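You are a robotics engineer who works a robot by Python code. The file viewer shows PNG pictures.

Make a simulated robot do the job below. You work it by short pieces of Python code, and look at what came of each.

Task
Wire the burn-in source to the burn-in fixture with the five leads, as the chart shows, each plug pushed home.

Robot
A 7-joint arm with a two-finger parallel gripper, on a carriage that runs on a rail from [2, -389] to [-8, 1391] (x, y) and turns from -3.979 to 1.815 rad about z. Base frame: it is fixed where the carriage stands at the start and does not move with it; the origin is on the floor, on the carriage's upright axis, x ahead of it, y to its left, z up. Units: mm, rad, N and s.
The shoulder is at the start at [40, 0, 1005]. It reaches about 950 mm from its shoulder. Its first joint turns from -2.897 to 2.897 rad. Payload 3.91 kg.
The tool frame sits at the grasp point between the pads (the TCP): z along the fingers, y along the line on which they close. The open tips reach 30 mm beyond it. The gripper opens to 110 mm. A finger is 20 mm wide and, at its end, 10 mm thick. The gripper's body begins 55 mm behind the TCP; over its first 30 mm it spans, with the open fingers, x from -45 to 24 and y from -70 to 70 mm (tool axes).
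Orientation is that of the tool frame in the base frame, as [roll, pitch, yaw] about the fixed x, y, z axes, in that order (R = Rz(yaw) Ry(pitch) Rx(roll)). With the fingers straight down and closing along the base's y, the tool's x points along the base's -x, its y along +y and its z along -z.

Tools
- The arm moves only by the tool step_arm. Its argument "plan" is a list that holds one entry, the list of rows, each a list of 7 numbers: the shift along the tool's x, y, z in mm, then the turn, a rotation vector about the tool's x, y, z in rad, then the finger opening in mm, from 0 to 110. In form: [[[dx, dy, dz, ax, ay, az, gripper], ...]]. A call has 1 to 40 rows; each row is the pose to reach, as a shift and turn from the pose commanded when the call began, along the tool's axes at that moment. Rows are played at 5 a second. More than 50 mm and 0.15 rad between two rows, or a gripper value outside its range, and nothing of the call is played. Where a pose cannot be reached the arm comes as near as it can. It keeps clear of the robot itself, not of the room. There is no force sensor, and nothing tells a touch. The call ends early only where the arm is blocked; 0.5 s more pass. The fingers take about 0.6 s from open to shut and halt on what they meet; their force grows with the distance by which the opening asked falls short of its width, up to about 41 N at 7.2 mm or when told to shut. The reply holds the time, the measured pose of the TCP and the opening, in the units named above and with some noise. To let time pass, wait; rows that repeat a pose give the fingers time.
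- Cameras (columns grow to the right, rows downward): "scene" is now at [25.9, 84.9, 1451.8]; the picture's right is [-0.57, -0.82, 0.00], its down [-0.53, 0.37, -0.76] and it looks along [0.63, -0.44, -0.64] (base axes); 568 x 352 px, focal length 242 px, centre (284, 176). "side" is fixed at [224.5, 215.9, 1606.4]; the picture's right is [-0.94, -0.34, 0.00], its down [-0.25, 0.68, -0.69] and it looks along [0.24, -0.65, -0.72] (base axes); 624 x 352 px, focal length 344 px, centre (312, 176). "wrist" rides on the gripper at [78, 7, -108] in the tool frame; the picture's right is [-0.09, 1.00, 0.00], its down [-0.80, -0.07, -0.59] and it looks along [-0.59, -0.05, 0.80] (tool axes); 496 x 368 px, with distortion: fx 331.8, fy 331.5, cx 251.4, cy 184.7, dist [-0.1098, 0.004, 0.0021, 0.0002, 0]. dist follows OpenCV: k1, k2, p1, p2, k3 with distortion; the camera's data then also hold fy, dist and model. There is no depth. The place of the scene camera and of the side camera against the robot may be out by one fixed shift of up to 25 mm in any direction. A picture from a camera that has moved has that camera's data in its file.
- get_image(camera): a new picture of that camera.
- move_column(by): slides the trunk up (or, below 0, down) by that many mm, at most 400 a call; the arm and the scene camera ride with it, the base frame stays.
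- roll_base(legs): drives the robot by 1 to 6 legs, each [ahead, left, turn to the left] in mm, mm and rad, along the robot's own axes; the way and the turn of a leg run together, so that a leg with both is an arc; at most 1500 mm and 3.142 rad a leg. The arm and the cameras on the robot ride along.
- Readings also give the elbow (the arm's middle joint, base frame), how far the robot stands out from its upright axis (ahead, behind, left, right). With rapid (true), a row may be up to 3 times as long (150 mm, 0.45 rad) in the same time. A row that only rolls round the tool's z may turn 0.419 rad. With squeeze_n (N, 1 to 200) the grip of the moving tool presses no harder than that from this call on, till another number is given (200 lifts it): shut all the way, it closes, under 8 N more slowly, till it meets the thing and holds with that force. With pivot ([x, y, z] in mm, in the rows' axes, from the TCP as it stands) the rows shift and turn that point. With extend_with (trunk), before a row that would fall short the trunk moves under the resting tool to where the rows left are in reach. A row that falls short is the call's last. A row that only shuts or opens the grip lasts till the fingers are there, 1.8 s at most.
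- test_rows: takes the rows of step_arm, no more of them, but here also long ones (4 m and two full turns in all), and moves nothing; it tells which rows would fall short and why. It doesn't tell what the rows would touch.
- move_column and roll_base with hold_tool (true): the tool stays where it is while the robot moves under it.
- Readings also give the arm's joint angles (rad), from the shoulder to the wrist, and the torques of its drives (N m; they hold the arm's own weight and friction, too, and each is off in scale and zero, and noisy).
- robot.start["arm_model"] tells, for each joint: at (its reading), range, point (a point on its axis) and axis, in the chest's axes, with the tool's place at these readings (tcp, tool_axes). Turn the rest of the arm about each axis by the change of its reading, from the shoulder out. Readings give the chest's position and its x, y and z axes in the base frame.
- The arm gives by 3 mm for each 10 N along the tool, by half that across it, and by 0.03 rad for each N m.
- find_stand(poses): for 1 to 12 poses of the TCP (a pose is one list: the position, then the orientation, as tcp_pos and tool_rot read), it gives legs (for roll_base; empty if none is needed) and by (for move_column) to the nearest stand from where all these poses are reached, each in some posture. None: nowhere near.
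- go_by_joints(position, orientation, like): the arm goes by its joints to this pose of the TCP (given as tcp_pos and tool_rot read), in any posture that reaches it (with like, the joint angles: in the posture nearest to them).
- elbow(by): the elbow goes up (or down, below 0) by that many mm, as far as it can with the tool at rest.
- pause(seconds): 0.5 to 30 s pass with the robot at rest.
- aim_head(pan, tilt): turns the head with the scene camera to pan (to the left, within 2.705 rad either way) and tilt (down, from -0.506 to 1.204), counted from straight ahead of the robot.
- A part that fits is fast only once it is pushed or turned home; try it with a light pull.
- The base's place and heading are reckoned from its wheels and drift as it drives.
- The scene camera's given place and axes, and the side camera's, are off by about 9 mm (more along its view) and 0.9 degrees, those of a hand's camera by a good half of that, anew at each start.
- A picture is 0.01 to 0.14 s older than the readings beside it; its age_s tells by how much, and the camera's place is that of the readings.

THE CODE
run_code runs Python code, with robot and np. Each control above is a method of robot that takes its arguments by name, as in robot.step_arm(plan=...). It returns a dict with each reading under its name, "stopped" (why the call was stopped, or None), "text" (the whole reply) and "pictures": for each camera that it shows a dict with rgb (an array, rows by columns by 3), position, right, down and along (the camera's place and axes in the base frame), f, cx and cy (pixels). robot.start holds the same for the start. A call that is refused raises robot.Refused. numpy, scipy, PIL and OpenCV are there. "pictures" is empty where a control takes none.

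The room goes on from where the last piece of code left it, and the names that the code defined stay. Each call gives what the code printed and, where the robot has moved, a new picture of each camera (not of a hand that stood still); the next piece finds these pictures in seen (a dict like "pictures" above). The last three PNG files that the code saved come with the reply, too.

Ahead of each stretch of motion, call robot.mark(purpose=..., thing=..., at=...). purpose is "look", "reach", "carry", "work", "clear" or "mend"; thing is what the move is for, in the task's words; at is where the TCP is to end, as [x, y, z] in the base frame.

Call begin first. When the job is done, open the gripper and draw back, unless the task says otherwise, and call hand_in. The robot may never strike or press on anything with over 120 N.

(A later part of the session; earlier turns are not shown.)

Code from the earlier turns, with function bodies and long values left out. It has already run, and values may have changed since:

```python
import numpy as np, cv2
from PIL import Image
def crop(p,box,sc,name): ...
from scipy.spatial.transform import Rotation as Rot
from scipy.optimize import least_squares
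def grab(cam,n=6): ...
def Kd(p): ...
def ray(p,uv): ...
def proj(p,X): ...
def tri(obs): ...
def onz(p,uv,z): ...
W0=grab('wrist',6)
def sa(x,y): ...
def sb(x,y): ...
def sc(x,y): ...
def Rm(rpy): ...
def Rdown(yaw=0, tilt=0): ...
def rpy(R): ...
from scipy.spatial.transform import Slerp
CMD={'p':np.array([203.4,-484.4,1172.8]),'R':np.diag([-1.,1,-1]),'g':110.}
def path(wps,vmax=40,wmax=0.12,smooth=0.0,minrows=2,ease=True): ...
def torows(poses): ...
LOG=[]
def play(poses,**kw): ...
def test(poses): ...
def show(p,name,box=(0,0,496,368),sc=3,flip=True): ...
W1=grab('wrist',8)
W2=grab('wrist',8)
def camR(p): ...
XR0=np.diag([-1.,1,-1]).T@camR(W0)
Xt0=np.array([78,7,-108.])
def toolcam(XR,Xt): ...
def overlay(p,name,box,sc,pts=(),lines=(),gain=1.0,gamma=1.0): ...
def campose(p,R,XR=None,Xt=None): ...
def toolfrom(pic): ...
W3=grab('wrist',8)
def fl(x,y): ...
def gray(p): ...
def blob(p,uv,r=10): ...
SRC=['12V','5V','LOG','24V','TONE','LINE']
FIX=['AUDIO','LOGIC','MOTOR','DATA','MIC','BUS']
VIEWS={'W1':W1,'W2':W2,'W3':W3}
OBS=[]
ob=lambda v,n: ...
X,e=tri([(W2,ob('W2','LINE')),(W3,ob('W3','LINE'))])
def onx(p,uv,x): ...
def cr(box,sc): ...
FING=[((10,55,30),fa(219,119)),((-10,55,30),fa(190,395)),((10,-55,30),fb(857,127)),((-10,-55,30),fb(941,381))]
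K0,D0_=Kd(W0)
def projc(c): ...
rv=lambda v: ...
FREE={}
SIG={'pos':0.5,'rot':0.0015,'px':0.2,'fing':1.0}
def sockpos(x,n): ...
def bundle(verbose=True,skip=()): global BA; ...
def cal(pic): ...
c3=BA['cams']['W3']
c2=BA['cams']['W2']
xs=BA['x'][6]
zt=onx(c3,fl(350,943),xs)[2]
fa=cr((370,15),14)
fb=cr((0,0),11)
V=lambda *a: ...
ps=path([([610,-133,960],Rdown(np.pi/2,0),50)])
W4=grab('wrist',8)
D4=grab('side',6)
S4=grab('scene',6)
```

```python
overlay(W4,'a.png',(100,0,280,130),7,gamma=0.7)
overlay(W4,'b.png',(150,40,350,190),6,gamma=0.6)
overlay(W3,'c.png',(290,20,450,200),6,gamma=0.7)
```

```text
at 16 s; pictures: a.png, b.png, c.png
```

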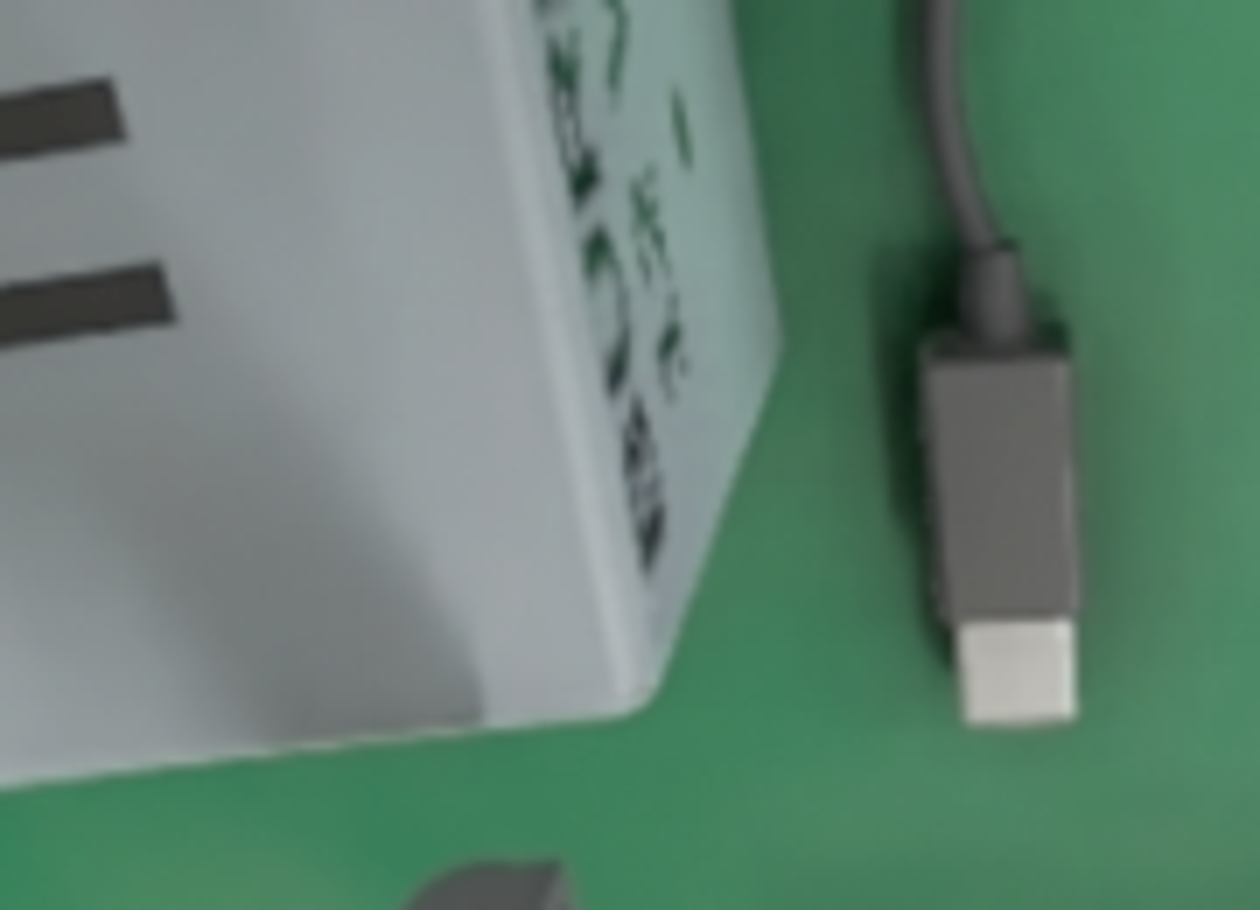

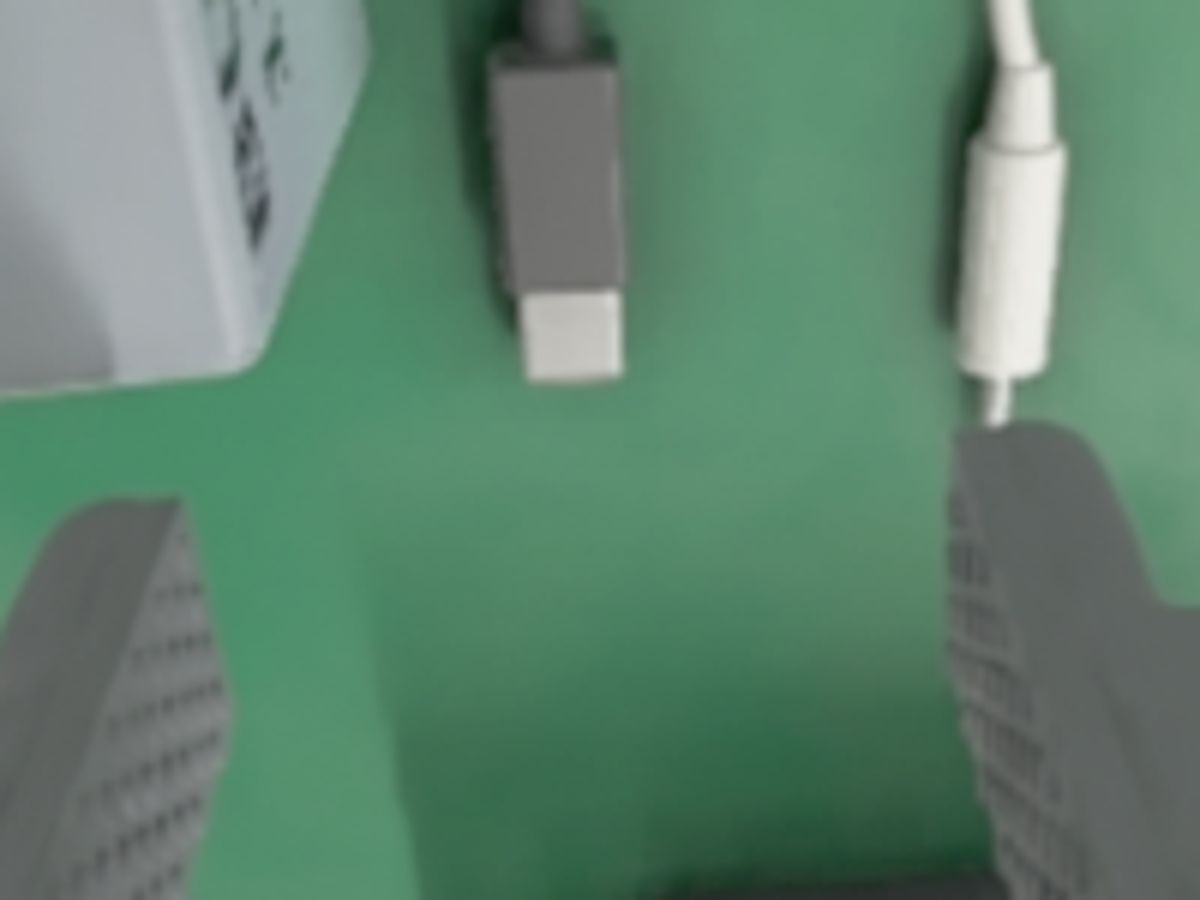

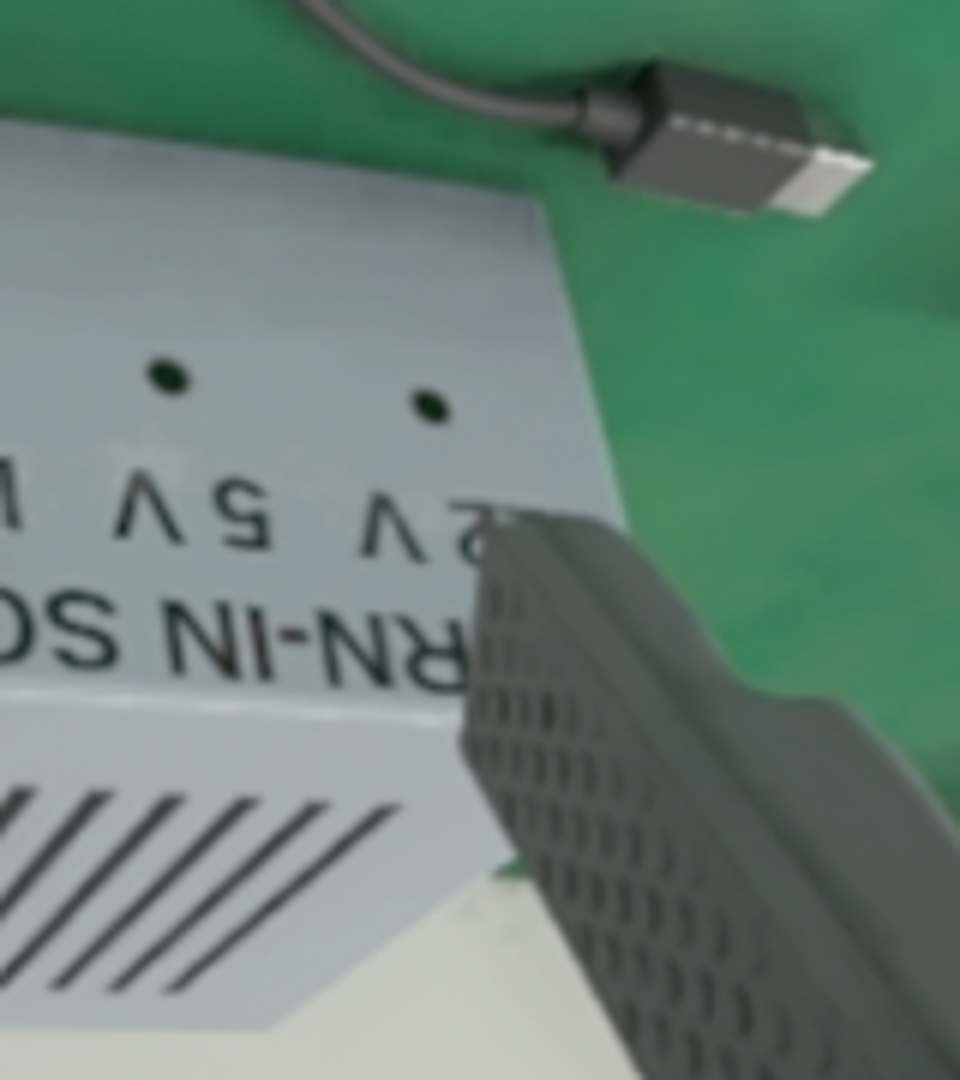

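```python
VIEWS['W4']=W4
a4=cr((100,0),7);b4=cr((150,40),6);c3_=cr((290,20),6);a3=cr((370,15),14)
def addfree(n,obs,sig=0.5):
    FREE[n]=tri([(cal(VIEWS[v]),uv) for v,uv in obs])[0]
    for v,uv in obs: OBS.append((v,n,np.array(uv),sig))
addfree('kh1',[('W3',a3(922,455)),('W4',a4(1077,719))])
addfree('kh2',[('W3',a3(793,582)),('W4',a4(966,722))])
addfree('kb1',[('W3',a3(440,349)),('W4',a4(1068,359))],0.7)
addfree('kbb',[('W3',a3(408,208)),('W4',a4(1068,322))],0.8)
addfree('sBL',[('W3',c3_(541,198)),('W4',a4(784,343))],0.8)
addfree('v1',[('W3',c3_(393,804)),('W4',a4(170,292))],0.4)
addfree('v2',[('W3',c3_(322,802)),('W4',a4(120,108))],0.4)
OBS.append(('W4','12V',a4(683,130),0.5))
FING+=[((10,25.05,30),b4(953,428)),((-10,25.05,30),b4(946,665)),((10,-25.05,30),b4(184,497)),((-10,-25.05,30),b4(233,718))]
bundle()
for k,v in BA['free'].items(): print(k,v)
print(BA['res'][2*20:2*35])
c4=BA['cams']['W4'];ztop=BA['free']['v1'][2]
print('top edge',[onz(c4,a4(*q),ztop-1) for q in((0,790),(300,748),(620,716))])
TC=toolcam(BA['XR'],BA['Xt'])
print('rail',[onx(TC,q,24) for q in(fl(740,400),fl(20,455),fl(1480,357))])
```

```text
cost 175.6 dof 58
Xt [  69.61    7.13 -101.04] +- [0.64 0.53 0.49] rot mrad [-8.84 -1.41 -4.53] +- [2.72 4.16 2.19]
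src [ 635.23 -273.77  863.48] 17.585529122321294 +- [0.58 0.47 0.73] 2.7923115694254244 fix [ 638.95 -554.39  863.72] 15.428491476867638 +- [0.92 0.58 0.75] 3.190018974598312 pitch 39.99470673782332 0.09772258453921367
W1 [ 1.49  0.88 -1.25] [ 0.16 -0.38  1.06]
W2 [ 0.24  0.45 -0.31] [ 1.42  0.05 -0.15]
W3 [-1.05 -0.27 -0.2 ] [-1.52  0.62  0.3 ]
W4 [ 0.72 -0.24  0.58] [ 0.6  -0.08  0.27]
rms 0.41430136583119426 max 1.2465458215797298 fing [ 1.29 -0.14  0.39  0.81 -1.75 -0.4  -1.04  0.98 -5.87  0.27 -4.76  1.    6.07 -1.56  6.24  0.54]
kh1 [ 606.48 -107.02  829.3 ]
kh2 [ 618.08 -108.13  830.27]
kb1 [ 604.75 -144.99  830.83]
kbb [ 604.15 -145.58  820.28]
sBL [ 632.5  -146.55  821.79]
v1 [ 658.56 -175.33  913.53]
v2 [ 658.7  -186.27  913.7 ]
[-0.92 -0.04  0.53  0.6  -0.84 -0.02  0.48  0.53  0.37 -0.02 -0.21 -0.23 -0.84  0.06  0.48  0.52 -0.54  0.07  0.29  0.3   0.44 -0.11 -0.16 -0.15
  1.25 -0.39 -0.45 -0.41 -0.89 -0.08]
top edge [array([ 680.28, -143.9 ,  912.53]), array([ 658.4 , -144.58,  912.53]), array([ 636.22, -144.6 ,  912.53])]
rail [array([ 24.  ,   3.15, -55.12]), array([ 24.  ,  51.12, -55.25]), array([ 24.  , -50.33, -55.38])]
at 16 s; pictures: none, as the robot has not moved
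```

```python
print([q['pictures']['wrist']['age_s'] for q in W4['raw']])
r=robot.pause(seconds=0.5);print(r['text'])
W4b=grab('wrist',8);print(W4['position'],W4b['position'],Rot.from_matrix(camR(W4b)@camR(W4).T).as_rotvec()*1e3,W4b['age_s'])
a=overlay(W4,None,(150,40,350,190),4,gamma=0.6);b=overlay(W4b,None,(150,40,350,190),4,gamma=0.6)
Image.fromarray(np.hstack([a,b])).save('a.png')
print(cv2.phaseCorrelate(gray(W4)[:100,100:340],gray(W4b)[:100,100:340]))
```

```text
[0.091, 0.091, 0.091, 0.091, 0.091, 0.091, 0.091, 0.091]
clock: 16.7
tcp_pos: [610.4, -134.2, 958.5]
tool_rot: [3.136, 0.001, -1.57]
opening: 50.1
joint angles: [-0.124, 0.714, 0.419, 1.314, -0.291, 1.178, -1.004]
joint torques: [-0.31, -21.88, 1.83, -7.89, -0.08, -0.02, 0.04]
elbow: [312.7, -309.5, 1266.8]
trunk travel left (down, up): [-450.0, 140.0]
robot x, y, heading: [0.6, -360.1, 0.004]
stands out: [665.0, 209.0, 1962.0, 239.0]
chest position: [2.7, -360.5, 1005.4]
chest axes: [[1.0, 0.004, 0.0], [-0.004, 1.0, 0.0], [0.0, 0.0, 1.0]]
head pan, tilt: [-0.609, 0.7]
[ 603.6 -210.3 1066.2] [ 603.6 -210.4 1066.1] [ 0.03 -0.02 -0.29] 0.104
((0.051116174668663916, 0.07287211492473489), 0.9806550244018898)
at 17 s; pictures: scene, wrist, side, a.png
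```

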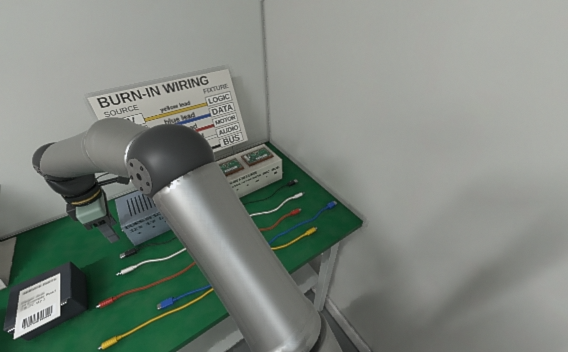

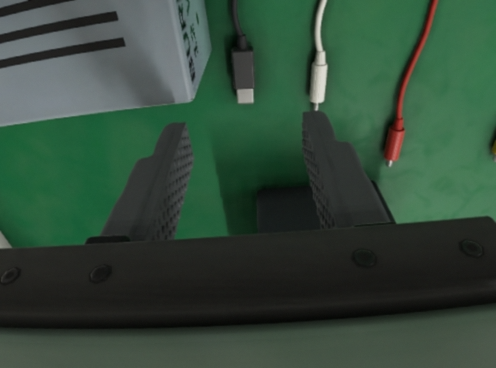

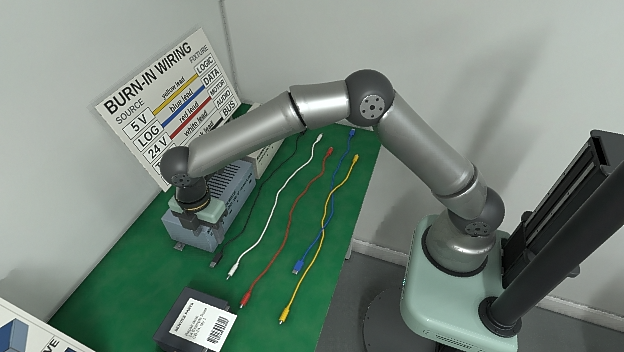

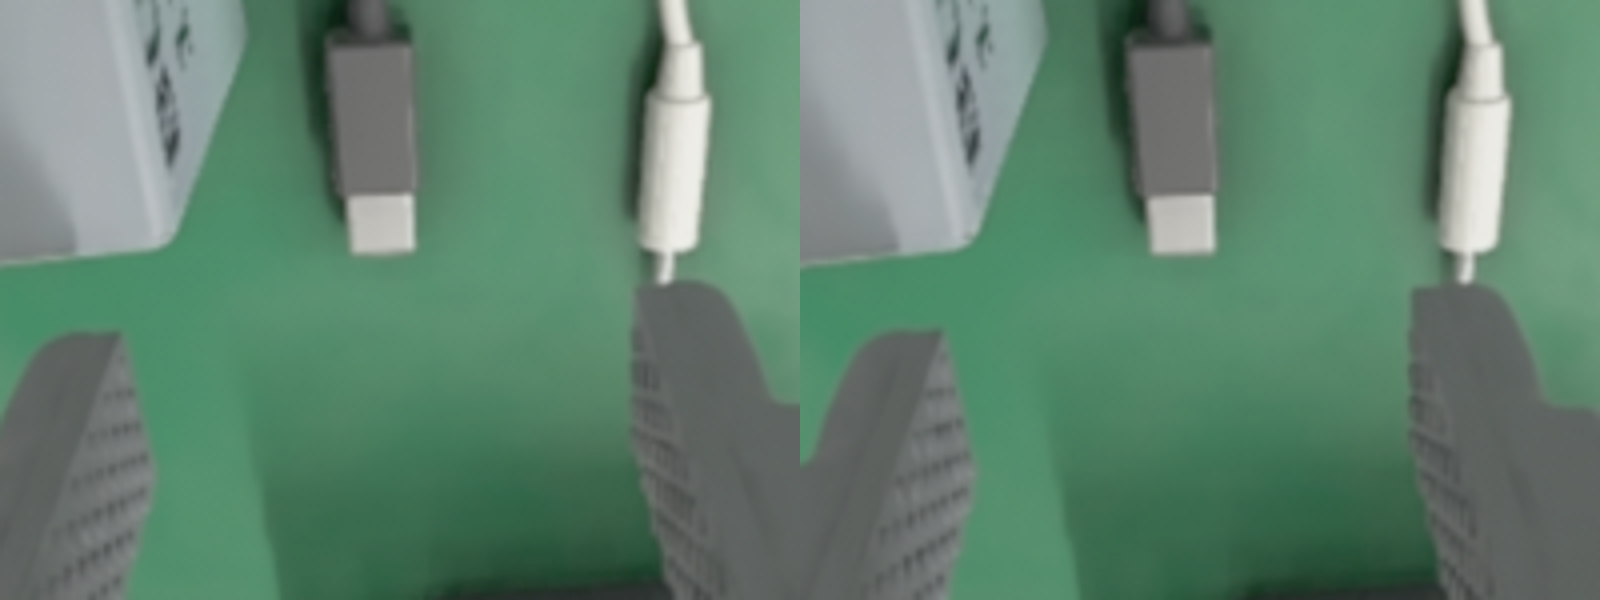

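```python
READ={'W0':robot.start,'W1':LOG[0],'W3':LOG[1],'W4':r}
READ['W2']={'tcp_pos':[535.0,-558.3,974.8],'tool_rot':[3.14,0.7,-3.14]}
VIEWS['W0']=W0
for v in('W0','W1','W2','W3','W4'):
    p,R=toolfrom(VIEWS[v]);Rr=Rm(READ[v]['tool_rot']);d=p-READ[v]['tcp_pos'];w=Rot.from_matrix(R@Rr.T).as_rotvec()*1e3
    print(v,'cam-tcp base',d,w,'tool',R.T@d,R.T@w)
f4=cr((150,40),4)
FING[4:]=[((10,25.05,30),f4(1412-800,289)),((-10,25.05,30),f4(1409-800,447)),((10,-25.05,30),f4(943-800,329)),((-10,-25.05,30),f4(976-800,476))]
bundle()
for k,v in BA['free'].items(): print(k,v)
tf_cam=toolfrom
def tf_read(pic):
    v=[k for k in VIEWS if VIEWS[k] is pic][0];return np.array(READ[v]['tcp_pos']),Rm(READ[v]['tool_rot'])
toolfrom=tf_read;bundle();toolfrom=tf_cam
for k,v in BA['free'].items(): print(k,v)
```

```text
W0 cam-tcp base [1.1 0.8 0. ] [-0.59  1.    0.59] tool [-1.1  0.8  0. ] [ 0.59  1.   -0.59]
W1 cam-tcp base [-0.67  1.26  2.29] [-0.18 -2.71  1.58] tool [-0.97  1.27 -2.18] [-0.88 -2.71 -1.33]
W2 cam-tcp base [0.15 0.08 0.77] [-0.95 -2.49  2.56] tool [-0.61  0.08 -0.49] [-0.92 -2.48 -2.58]
W3 cam-tcp base [-0.02  2.35  2.17] [ 1.18 -2.24  1.88] tool [-1.76  2.26 -1.41] [-1.45 -2.48 -1.29]
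W4 cam-tcp base [-0.89  1.96 -0.32] [-0.7   1.22  3.73] tool [-1.96  0.88  0.33] [-1.23  0.72 -3.73]
cost 27.5 dof 58
Xt [  70.86    8.01 -102.61] +- [0.65 0.54 0.49] rot mrad [-5.29 -3.9  -1.52] +- [2.73 4.15 2.2 ]
src [ 634.39 -274.45  864.6 ] 12.891124139479341 +- [0.59 0.47 0.73] 2.804726069056418 fix [ 637.23 -554.83  864.77] 12.07857534230892 +- [0.92 0.58 0.74] 3.1958699846765786 pitch 40.0055450470902 0.09769284273171053
W1 [ 1.37  0.71 -1.13] [ 0.11 -0.34  1.23]
W2 [ 0.13  0.31 -0.19] [ 1.3   0.06 -0.11]
W3 [-0.63 -0.29 -0.14] [-1.1   0.35  0.01]
W4 [ 0.42 -0.06  0.4 ] [ 0.48 -0.01  0.23]
rms 0.3251867213023363 max 0.8543478606164001 fing [-0.51  0.12 -1.13  0.55 -0.13 -0.1   0.45  0.67 -1.11 -0.37 -0.23 -0.21  1.53 -0.69  1.61  0.89]
kh1 [ 606.48 -107.37  830.34]
kh2 [ 618.1  -108.51  831.31]
kb1 [ 604.59 -145.42  831.85]
kbb [ 604.03 -145.98  821.27]
sBL [ 632.45 -147.02  822.8 ]
v1 [ 658.16 -176.12  914.74]
v2 [ 658.24 -187.1   914.92]
cost 22.5 dof 58
Xt [  70.79    8.14 -102.12] +- [0.65 0.54 0.49] rot mrad [-4.82 -5.09 -0.96] +- [2.73 4.16 2.2 ]
src [ 634.6  -276.2   863.39] 9.536299548658352 +- [0.59 0.47 0.73] 2.8068767464230446 fix [ 636.68 -555.68  863.52] 9.102629719457301 +- [0.92 0.58 0.74] 3.199905053636473 pitch 39.89802919158667 0.09774885767311388
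W1 [ 0.53  1.4  -0.16] [-0.28 -0.4   0.44]
W2 [ 0.09 -0.13 -0.68] [ 0.05  0.54 -0.26]
W3 [-0.25  0.39  0.6 ] [ 0.5  -0.36  0.28]
W4 [ 0.13 -0.34  0.1 ] [-0.09  0.02  0.07]
rms 0.2678880458320619 max 0.6402801749272515 fing [-0.24  0.   -0.88  0.54 -0.61 -0.07  0.06  0.76 -1.08 -0.45 -0.18 -0.19  1.2  -0.7   1.36  0.96]
kh1 [ 607.44 -108.92  828.96]
kh2 [ 619.1  -110.06  829.88]
kb1 [ 605.34 -147.12  830.57]
kbb [ 604.79 -147.68  819.99]
sBL [ 633.29 -148.77  821.41]
v1 [ 658.99 -178.1   913.25]
v2 [ 659.   -189.16  913.48]
at 17 s; pictures: none, as the robot has not moved
```

```python
def path(wps,vmax=40,wmax=0.12,smooth=0.0,minrows=1,ease=True):
    P=[CMD['p']]+[np.array(w[0],float) for w in wps];Rs=[CMD['R']]+[w[1] for w in wps];G=[w[2] for w in wps]
    vm=[w[3] if len(w)>3 else vmax for w in wps]
    d=[max(np.linalg.norm(P[i+1]-P[i])/vm[i],Rot.from_matrix(Rs[i].T@Rs[i+1]).magnitude()/wmax,1e-3) for i in range(len(wps))]
    T=np.r_[0,np.cumsum(d)];sl=Slerp(T,Rot.from_matrix(np.array(Rs)));P=np.array(P)
    n=max(minrows,int(np.ceil(T[-1]))+(2 if ease and T[-1]>2 else 0))
    v=np.ones(n)
    if ease and n>=5: v[0]=v[-1]=0.35;v[1]=v[-2]=0.75
    ts=np.cumsum(v)/v.sum()*T[-1];out=[]
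    for t in ts:
        t=min(t,T[-1]);w=min(smooth,t,T[-1]-t);tt=np.clip(t+np.linspace(-w,w,9),0,T[-1])
        out.append((np.array([np.interp(tt,T,P[:,k]).mean() for k in range(3)]),sl(tt).mean().as_matrix(),float(G[min(len(G)-1,max(0,np.searchsorted(T,t-1e-9)-1))])))
    return out
def tf_mix(pic):
    p,R=tf_cam(pic)
    if 'read' in pic:
        p=(p+np.array(pic['read']['tcp_pos']))/2;R=Rot.from_matrix(np.array([R,Rm(pic['read']['tool_rot'])])).mean().as_matrix()
    return p,R
for v in VIEWS: VIEWS[v]['read']=READ[v]
toolfrom=tf_mix;SIG['pos']=0.7;SIG['rot']=0.0015
bundle()
for k,v in BA['free'].items(): print(k,v)
def look(name,n=8):
    p=grab('wrist',n);p.pop('raw');p['read']=LOG[-1];p['cmd']=(CMD['p'].copy(),CMD['R'].copy());VIEWS[name]=p;return p
def tip2tcp(F,R): return np.array(F,float)-R@V(0,0,30)
def grip(g,**kw): return play([(CMD['p'],CMD['R'],g)],**kw)
ZT=820.7
R1=Rdown(np.pi/2-0.02,-0.09)
robot.mark(purpose="reach",thing="black lead's left plug",at=list(tip2tcp([612.5,-123,ZT+4.5],R1)))
ps=path([(tip2tcp([612.5,-123,ZT+40],R1),R1,26,30),(tip2tcp([612.5,-123,ZT+4.5],R1),R1,26,15)],smooth=1)
r=play(ps);W5=look('W5');show(W5,'a.png')
```

```text
cost 19.8 dof 58
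Xt [  70.81    8.11 -102.2 ] +- [0.67 0.57 0.53] rot mrad [-4.77 -4.97 -1.26] +- [2.87 4.4  2.44]
src [ 634.65 -275.31  863.86] 11.182478663714436 +- [0.71 0.57 0.87] 3.1452419424608538 fix [ 637.25 -555.22  863.96] 10.861116657534996 +- [1.09 0.71 0.88] 3.5524477982442915 pitch 39.96911766910432 0.11870616371626354
W1 [ 1.    1.15 -0.75] [-0.18 -0.17  0.84]
W2 [ 0.14  0.17 -0.58] [ 0.64  0.21 -0.11]
W3 [-0.6   0.03  0.22] [-0.31  0.    0.07]
W4 [ 0.4  -0.27  0.41] [0.18 0.02 0.14]
rms 0.2693606618905935 max 0.6778061510023292 fing [-0.24  0.03 -0.89  0.55 -0.49 -0.13  0.16  0.7  -1.04 -0.45 -0.16 -0.21  1.3  -0.74  1.44  0.91]
kh1 [ 607.13 -108.02  829.48]
kh2 [ 618.77 -109.16  830.43]
kb1 [ 605.12 -146.18  831.05]
kbb [ 604.57 -146.73  820.46]
sBL [ 633.05 -147.8   821.94]
v1 [ 658.74 -177.07  913.9 ]
v2 [ 658.78 -188.1   914.11]
t 18.5 stopped None tcp [612.9, -122.2, 853.9] err [ 0.35 -1.9  -1.18] rot err mrad [ 2.08  3.53 -3.52] open 26.0 
  q [-0.218, 0.867, 0.337, 1.33, -0.386, 1.051, -0.892] tau [-0.12, -23.04, 1.48, -7.68, -0.21, -0.05, -0.01] chest [2.7, -360.5, 1005.4]
at 18 s; pictures: scene, wrist, side, a.png
```

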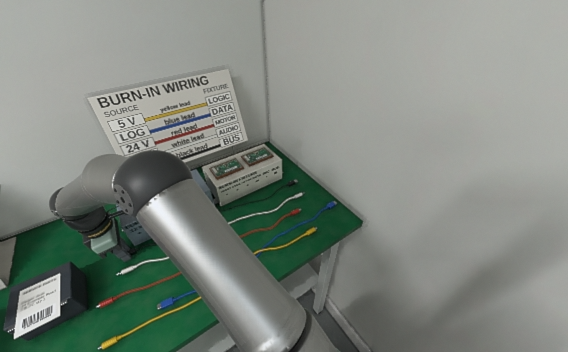

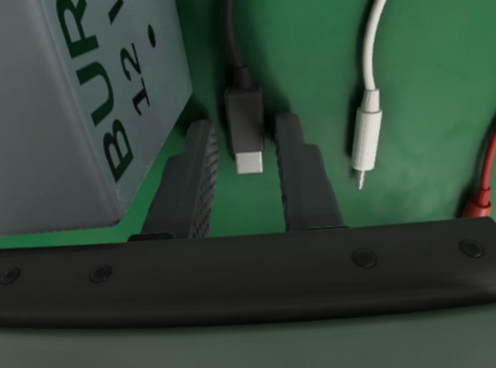

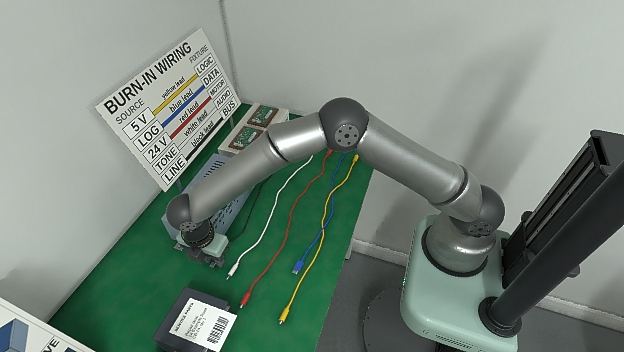

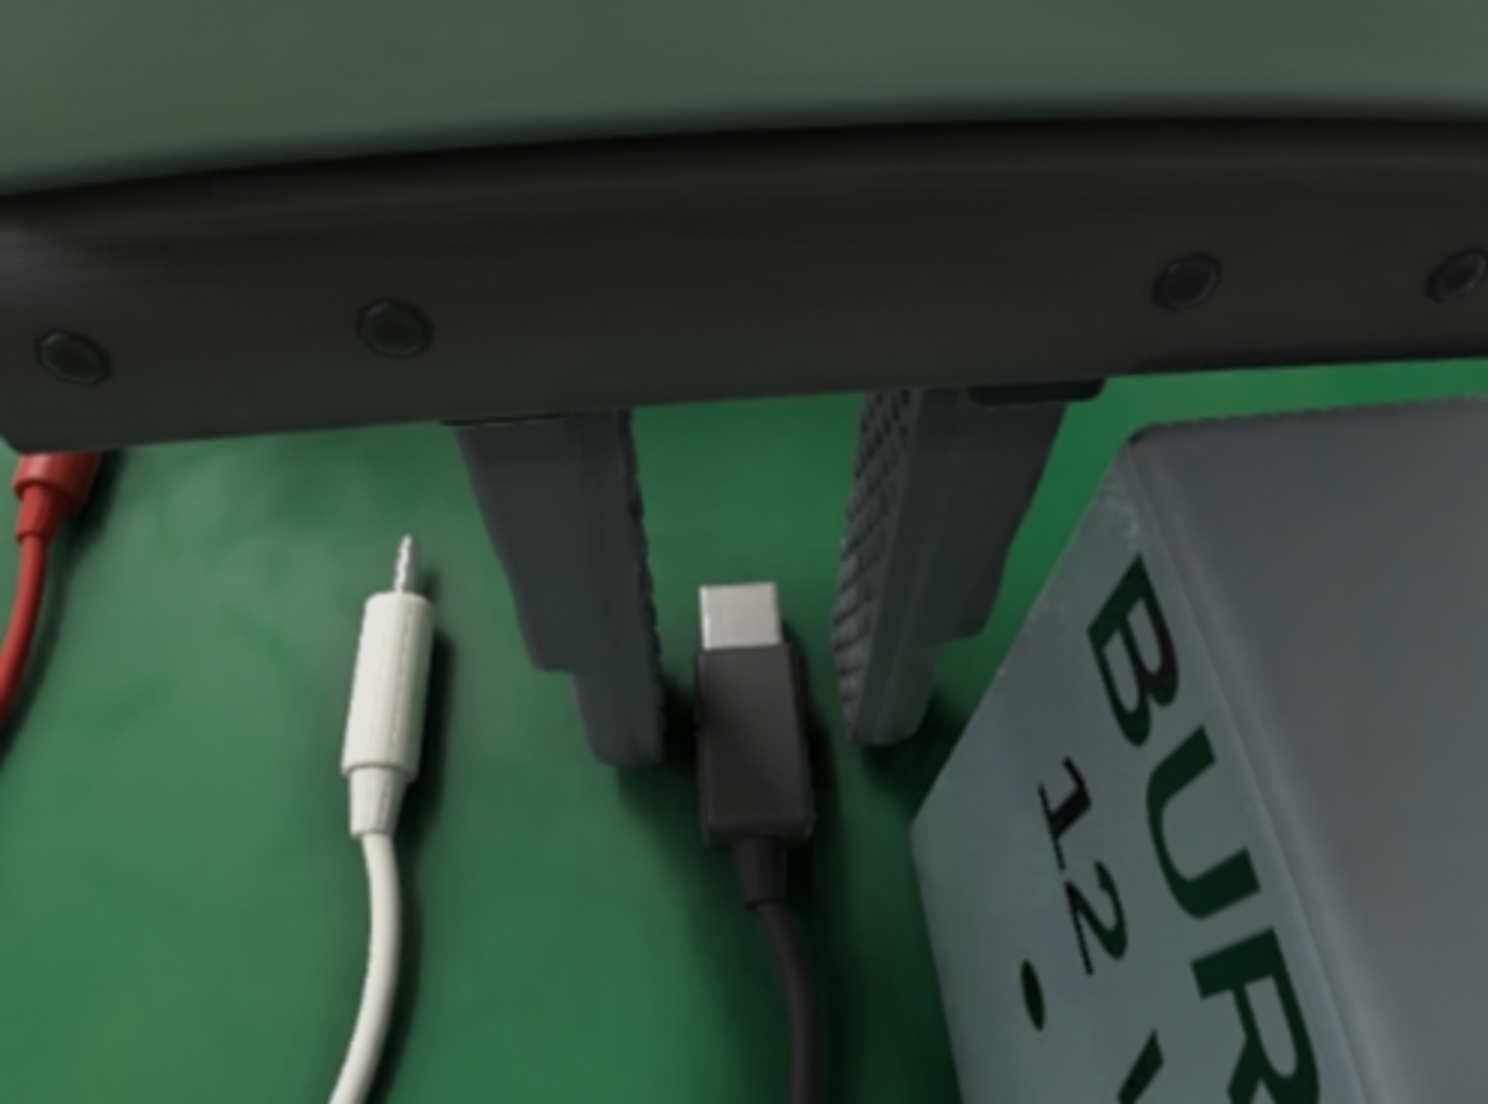

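```python
overlay(W5,'a.png',(175,55,315,195),8,gamma=0.5)
overlay(W5,'b.png',(335,70,405,200),9,gamma=0.9)
overlay(W4b,'c.png',(295,35,415,175),8,gamma=0.9)
print(blob(W5,(152,35),16))
```

```text
(array([151.19,  35.79]), np.float64(102.27621380409647))
at 18 s; pictures: a.png, b.png, c.png
```

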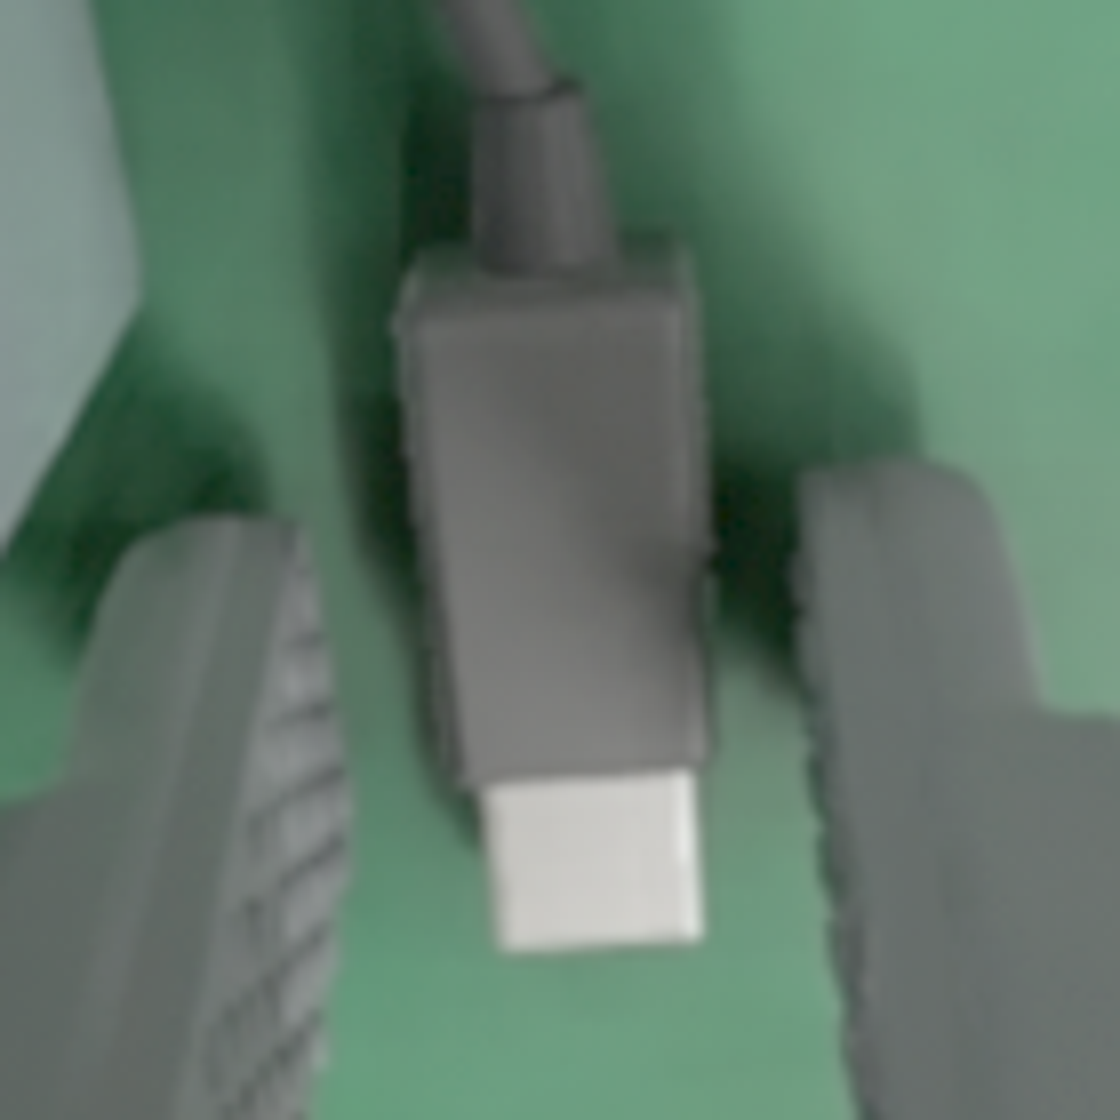

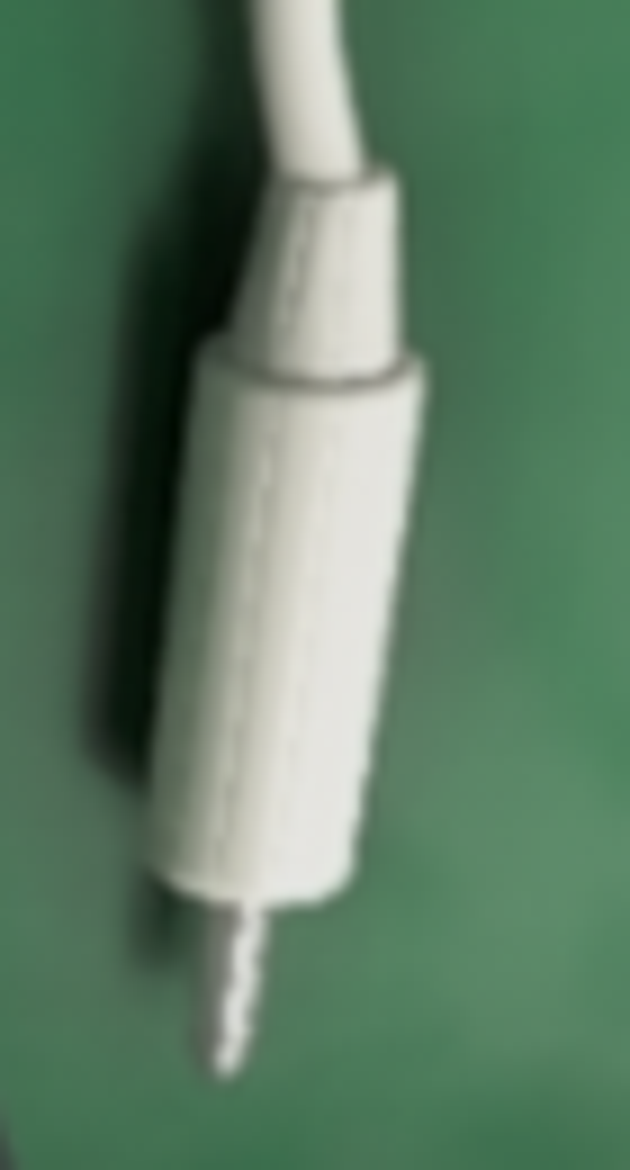

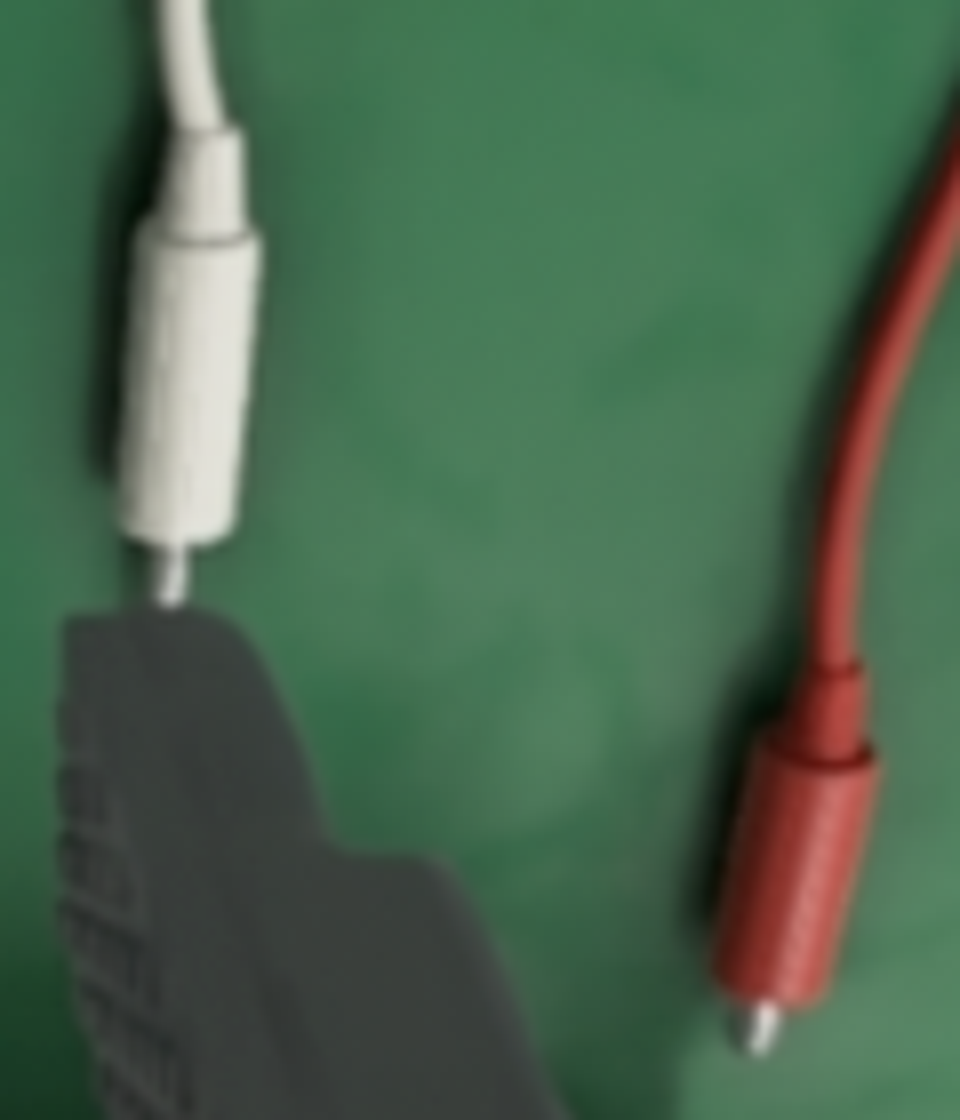

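```python
a5=cr((175,55),8);b5=cr((335,70),9);cc4=cr((295,35),8)
OBS+=[('W5','kh1',a5(704,940),0.4),('W5','kh2',a5(498,952),0.4),('W5','kb1',a5(695,300),0.8),('W5','kbb',a5(688,243),0.8),('W5','sBL',a5(142,295),0.8),('W5','12V',V(151.19,35.79),0.3)]
addfree('wr',[('W4',cc4(199,232)),('W5',b5(312,362))],0.5)
addfree('wb',[('W4',cc4(207,128)),('W5',b5(336,178))],0.5)
FING+=[((10,13,30),a5(799,470)),((10,-13,30),a5(302,518)),((-10,-13,30),a5(354,805))]
bundle()
for k,v in BA['free'].items(): print(k,v)
c5=BA['cams']['W5']
for z in(831,832): print(z,[onz(c5,a5(*q),z) for q in((397,315),(697,298),(456,785),(711,767))])
print('head',[onz(c5,a5(*q),830) for q in((704,940),(498,952))])
print('white',[onz(c5,b5(*q),825.7) for q in((198,357),(425,368),(147,855),(355,875),(221,1080))])
```

```text
cost 42.9 dof 78
Xt [  70.71    8.3  -102.39] +- [0.61 0.48 0.49] rot mrad [-3.88 -4.24 -1.51] +- [2.43 3.96 2.16]
src [ 634.73 -275.11  863.28] 12.23226537416035 +- [0.55 0.45 0.8 ] 2.8866444443645816 fix [ 637.52 -555.42  863.39] 11.239545174653937 +- [1.   0.67 0.82] 3.287200353013095 pitch 40.041048063147706 0.10189798006281178
W1 [ 1.05  0.93 -1.1 ] [ 0.18 -0.02  0.96]
W2 [ 0.16  0.01 -0.91] [ 0.8   0.35 -0.22]
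W3 [-0.75  0.21 -0.1 ] [-0.39  0.18  0.1 ]
W4 [0.4  0.03 0.16] [ 0.2  -0.19 -0.1 ]
W5 [ 0.12 -0.31  0.92] [0.17 0.19 0.39]
rms 0.3998724448197592 max 1.139365548063065 fing [-0.52 -0.02 -1.15  0.49 -0.56 -0.34  0.06  0.48 -1.29 -0.54 -0.4  -0.31  1.15 -0.91  1.27  0.74 -1.04  0.17  1.37 -0.81  1.34  2.13]
kh1 [ 607.33 -107.64  828.38]
kh2 [ 619.14 -108.68  829.26]
kb1 [ 604.62 -145.88  830.79]
kbb [ 604.5  -145.99  819.69]
sBL [ 633.7  -146.83  820.7 ]
v1 [ 658.89 -176.66  913.32]
v2 [ 658.92 -187.73  913.55]
wr [ 557.7  -130.83  822.45]
wb [ 557.38 -140.32  823.43]
831 [array([ 619.2 , -146.76,  831.  ]), array([ 604.21, -145.94,  831.  ]), array([ 619.91, -120.47,  831.  ]), array([ 605.93, -120.01,  831.  ])]
832 [array([ 619.09, -147.04,  832.  ]), array([ 604.21, -146.22,  832.  ]), array([ 619.79, -120.95,  832.  ]), array([ 605.92, -120.49,  832.  ])]
head [array([ 607.35, -108.69,  830.  ]), array([ 619.14, -109.2 ,  830.  ])]
white [array([ 564.35, -132.82,  825.7 ]), array([ 553.2 , -131.26,  825.7 ]), array([ 565.81, -105.81,  825.7 ]), array([ 554.63, -103.44,  825.7 ]), array([561.08, -91.28, 825.7 ])]
at 18 s; pictures: none, as the robot has not moved
```

```python
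robot.mark(purpose="work",thing="black lead's left plug, slid out of the corner",at=list(tip2tcp([599,-103,ZT+4.5],R1)))
r=grip(0,squeeze_n=15)
R2=Rdown(np.pi/2,-0.09)
r=play(path([(tip2tcp([599,-103,ZT+4.8],R2),R2,0,9)]))
r=grip(26)
R2=Rdown(np.pi/2,0)
robot.mark(purpose="reach",thing="black lead's left plug",at=list(tip2tcp([599,-114,ZT+4.5],R2)))
r=play(path([(tip2tcp([599,-113.5,ZT+4.5],R2),R2,26,8)]))
W6=look('W6');overlay(W6,'a.png',(165,45,325,215),7,gamma=0.5)
```

```text
t 19.9 stopped None tcp [613.0, -122.4, 853.8] err [ 0.45 -2.1  -1.28] rot err mrad [ 2.08  3.53 -3.52] open 14.6 
  q [-0.218, 0.867, 0.337, 1.33, -0.386, 1.051, -0.892] tau [-0.34, -23.19, 1.45, -7.28, -0.19, 0.1, 0.0] chest [2.7, -360.5, 1005.4]
t 21.5 stopped None tcp [599.2, -101.0, 853.5] err [ 0.2  -0.7  -1.88] rot err mrad [ 1.01  3.58 -4.52] open 14.6 
  q [-0.253, 0.859, 0.342, 1.347, -0.387, 1.045, -0.864] tau [-0.42, -23.53, 1.8, -7.25, -0.12, 0.04, 0.02] chest [2.7, -360.5, 1005.4]
t 22.1 stopped None tcp [599.3, -101.0, 853.6] err [ 0.3  -0.7  -1.78] rot err mrad [ 1.01  3.58 -4.52] open 25.7 
  q [-0.253, 0.859, 0.342, 1.347, -0.387, 1.047, -0.864] tau [-0.3, -23.05, 1.57, -7.34, -0.17, 0.06, 0.0] chest [2.7, -360.5, 1005.4]
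t 23.0 stopped None tcp [599.3, -113.4, 854.9] err [ 0.3  0.1 -0.3] rot err mrad [-4.   -0.58 -4.2 ] open 25.7 
  q [-0.176, 0.829, 0.382, 1.414, -0.344, 0.965, -0.92] tau [-0.68, -22.03, 1.75, -7.57, -0.09, 0.08, 0.05] chest [2.5, -360.7, 1005.0]
at 23 s; pictures: scene, wrist, side, a.png
```

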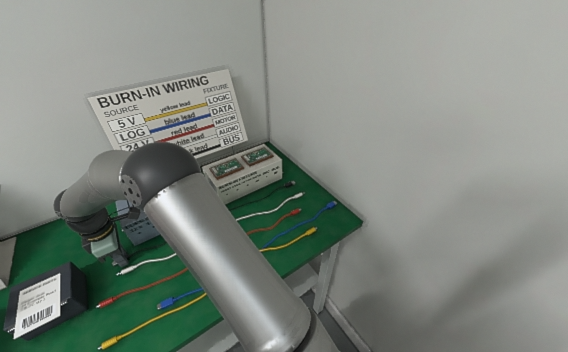

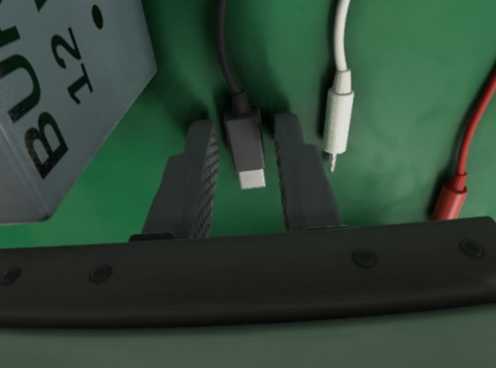

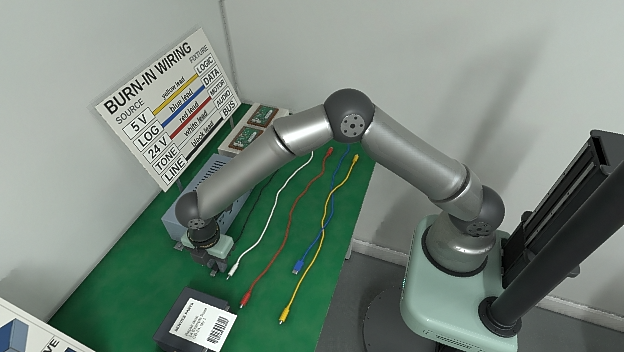

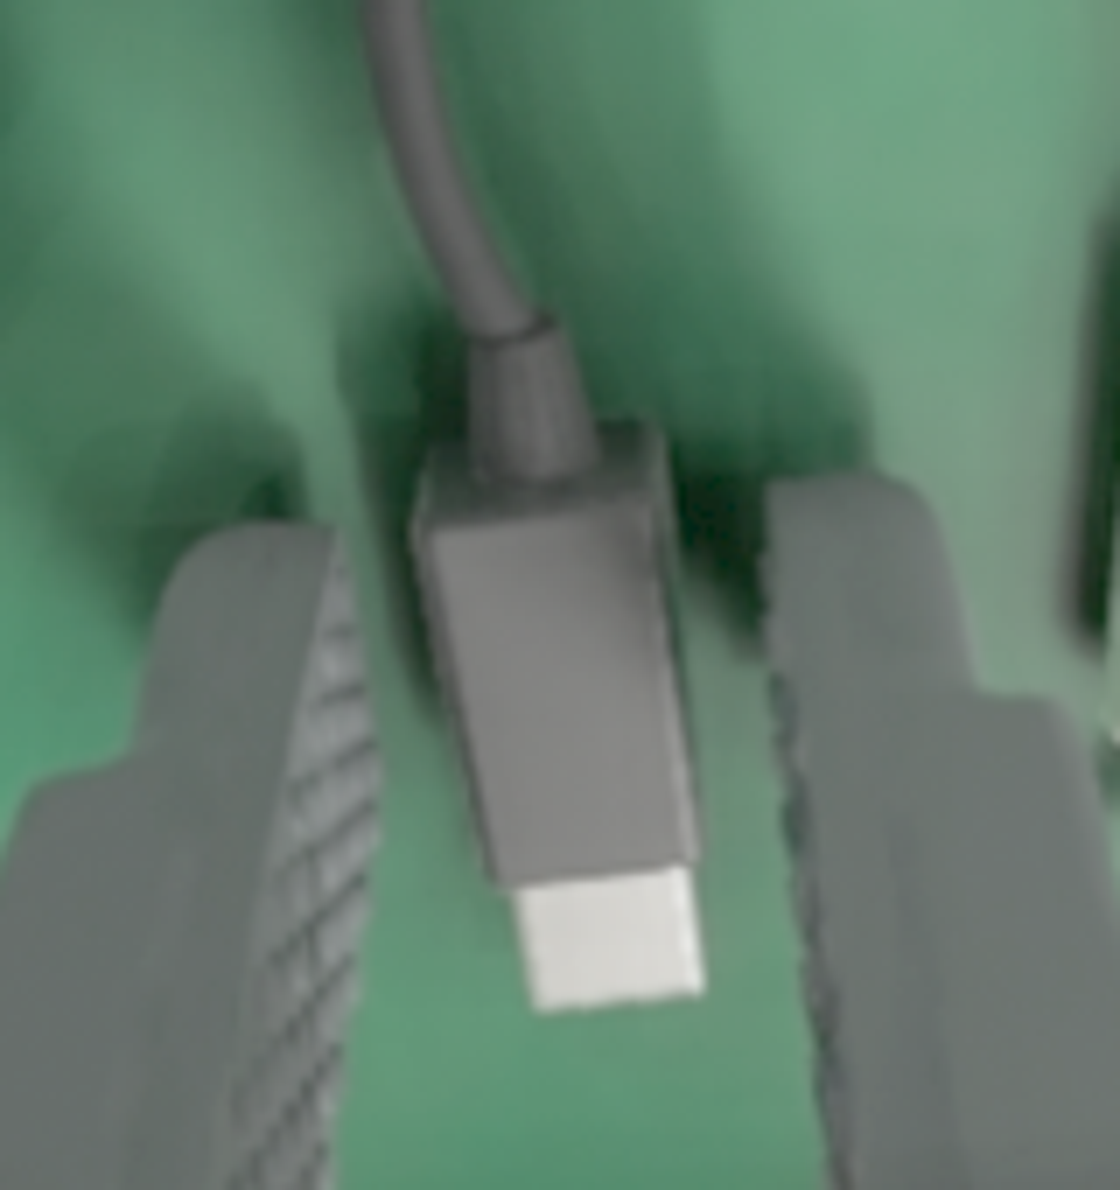

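```python
TC=toolcam(BA['XR'],BA['Xt']);a6=cr((165,45),7)
print([onz(TC,a6(*q),23.3) for q in((415,525),(668,497),(488,890),(703,860))],[onz(TC,a6(*q),25) for q in((537,1013),(707,992))])
c,a=blob(W6,(97,16),15);print(c)
OBS+=[('W6','12V',c,0.3),('W6','sBL',V(157,69.5),0.8)]
bundle();
R2=Rdown(np.pi/2+0.03,0)
r=play(path([(tip2tcp([599,-114,ZT-1.6],R2),R2,26,4)]))
r=grip(0,squeeze_n=200)
W7=look('W7');overlay(W7,'a.png',(165,45,325,215),7,gamma=0.5)
```

```text
[array([12.19, -7.8 , 23.3 ]), array([12.62,  7.23, 23.3 ]), array([-14.21,  -6.57,  23.3 ]), array([-13.14,   7.62,  23.3 ])] [array([-25.89,  -4.62,  25.  ]), array([-25.15,   7.18,  25.  ])]
[96.99 16.5 ]
cost 47.8 dof 82
Xt [  70.89    8.13 -102.44] +- [0.59 0.46 0.48] rot mrad [-4.75 -5.04 -2.31] +- [2.36 3.77 2.12]
src [ 634.71 -274.71  863.19] 13.002429039596578 +- [0.52 0.41 0.79] 2.823898852029717 fix [ 637.77 -555.38  863.3 ] 12.288045009393405 +- [0.99 0.67 0.8 ] 3.2408220203654916 pitch 40.09139114134643 0.09876163871699975
W1 [ 1.07  0.89 -1.12] [ 0.07 -0.02  0.88]
W2 [ 0.18 -0.05 -0.93] [ 0.72  0.35 -0.26]
W3 [-0.9   0.43 -0.12] [-0.36  0.32  0.21]
W4 [0.31 0.5  0.17] [ 0.35 -0.21 -0.07]
W5 [-0.07  0.27  0.87] [0.13 0.16 0.41]
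W6 [ 0.41 -1.2   0.08] [ 0.01  0.04 -0.05]
rms 0.39020635774226525 max 1.1453439122623088 fing [-0.63  0.06 -1.29  0.52 -0.5  -0.36  0.1   0.43 -1.31 -0.49 -0.45 -0.3   1.22 -0.9   1.3   0.71 -1.03  0.22  1.42 -0.79  1.35  2.11]
t 23.5 stopped None tcp [599.9, -113.7, 849.5] err [0.9 0.3 0.4] rot err mrad [ 0.93  2.62 -3.2 ] open 25.7 
  q [-0.169, 0.84, 0.389, 1.414, -0.349, 0.96, -0.951] tau [0.57, -19.93, 1.16, -5.43, -0.22, 0.13, 0.03] chest [2.2, -360.8, 1005.1]
t 24.1 stopped None tcp [599.8, -113.8, 849.8] err [0.8 0.2 0.7] rot err mrad [0.95 1.62 0.8 ] open 14.0 
  q [-0.169, 0.838, 0.389, 1.415, -0.351, 0.958, -0.951] tau [-0.13, -19.27, 1.68, -5.93, -0.01, -0.08, -0.02] chest [2.3, -361.0, 1005.1]
at 24 s; pictures: scene, wrist, side, a.png
```

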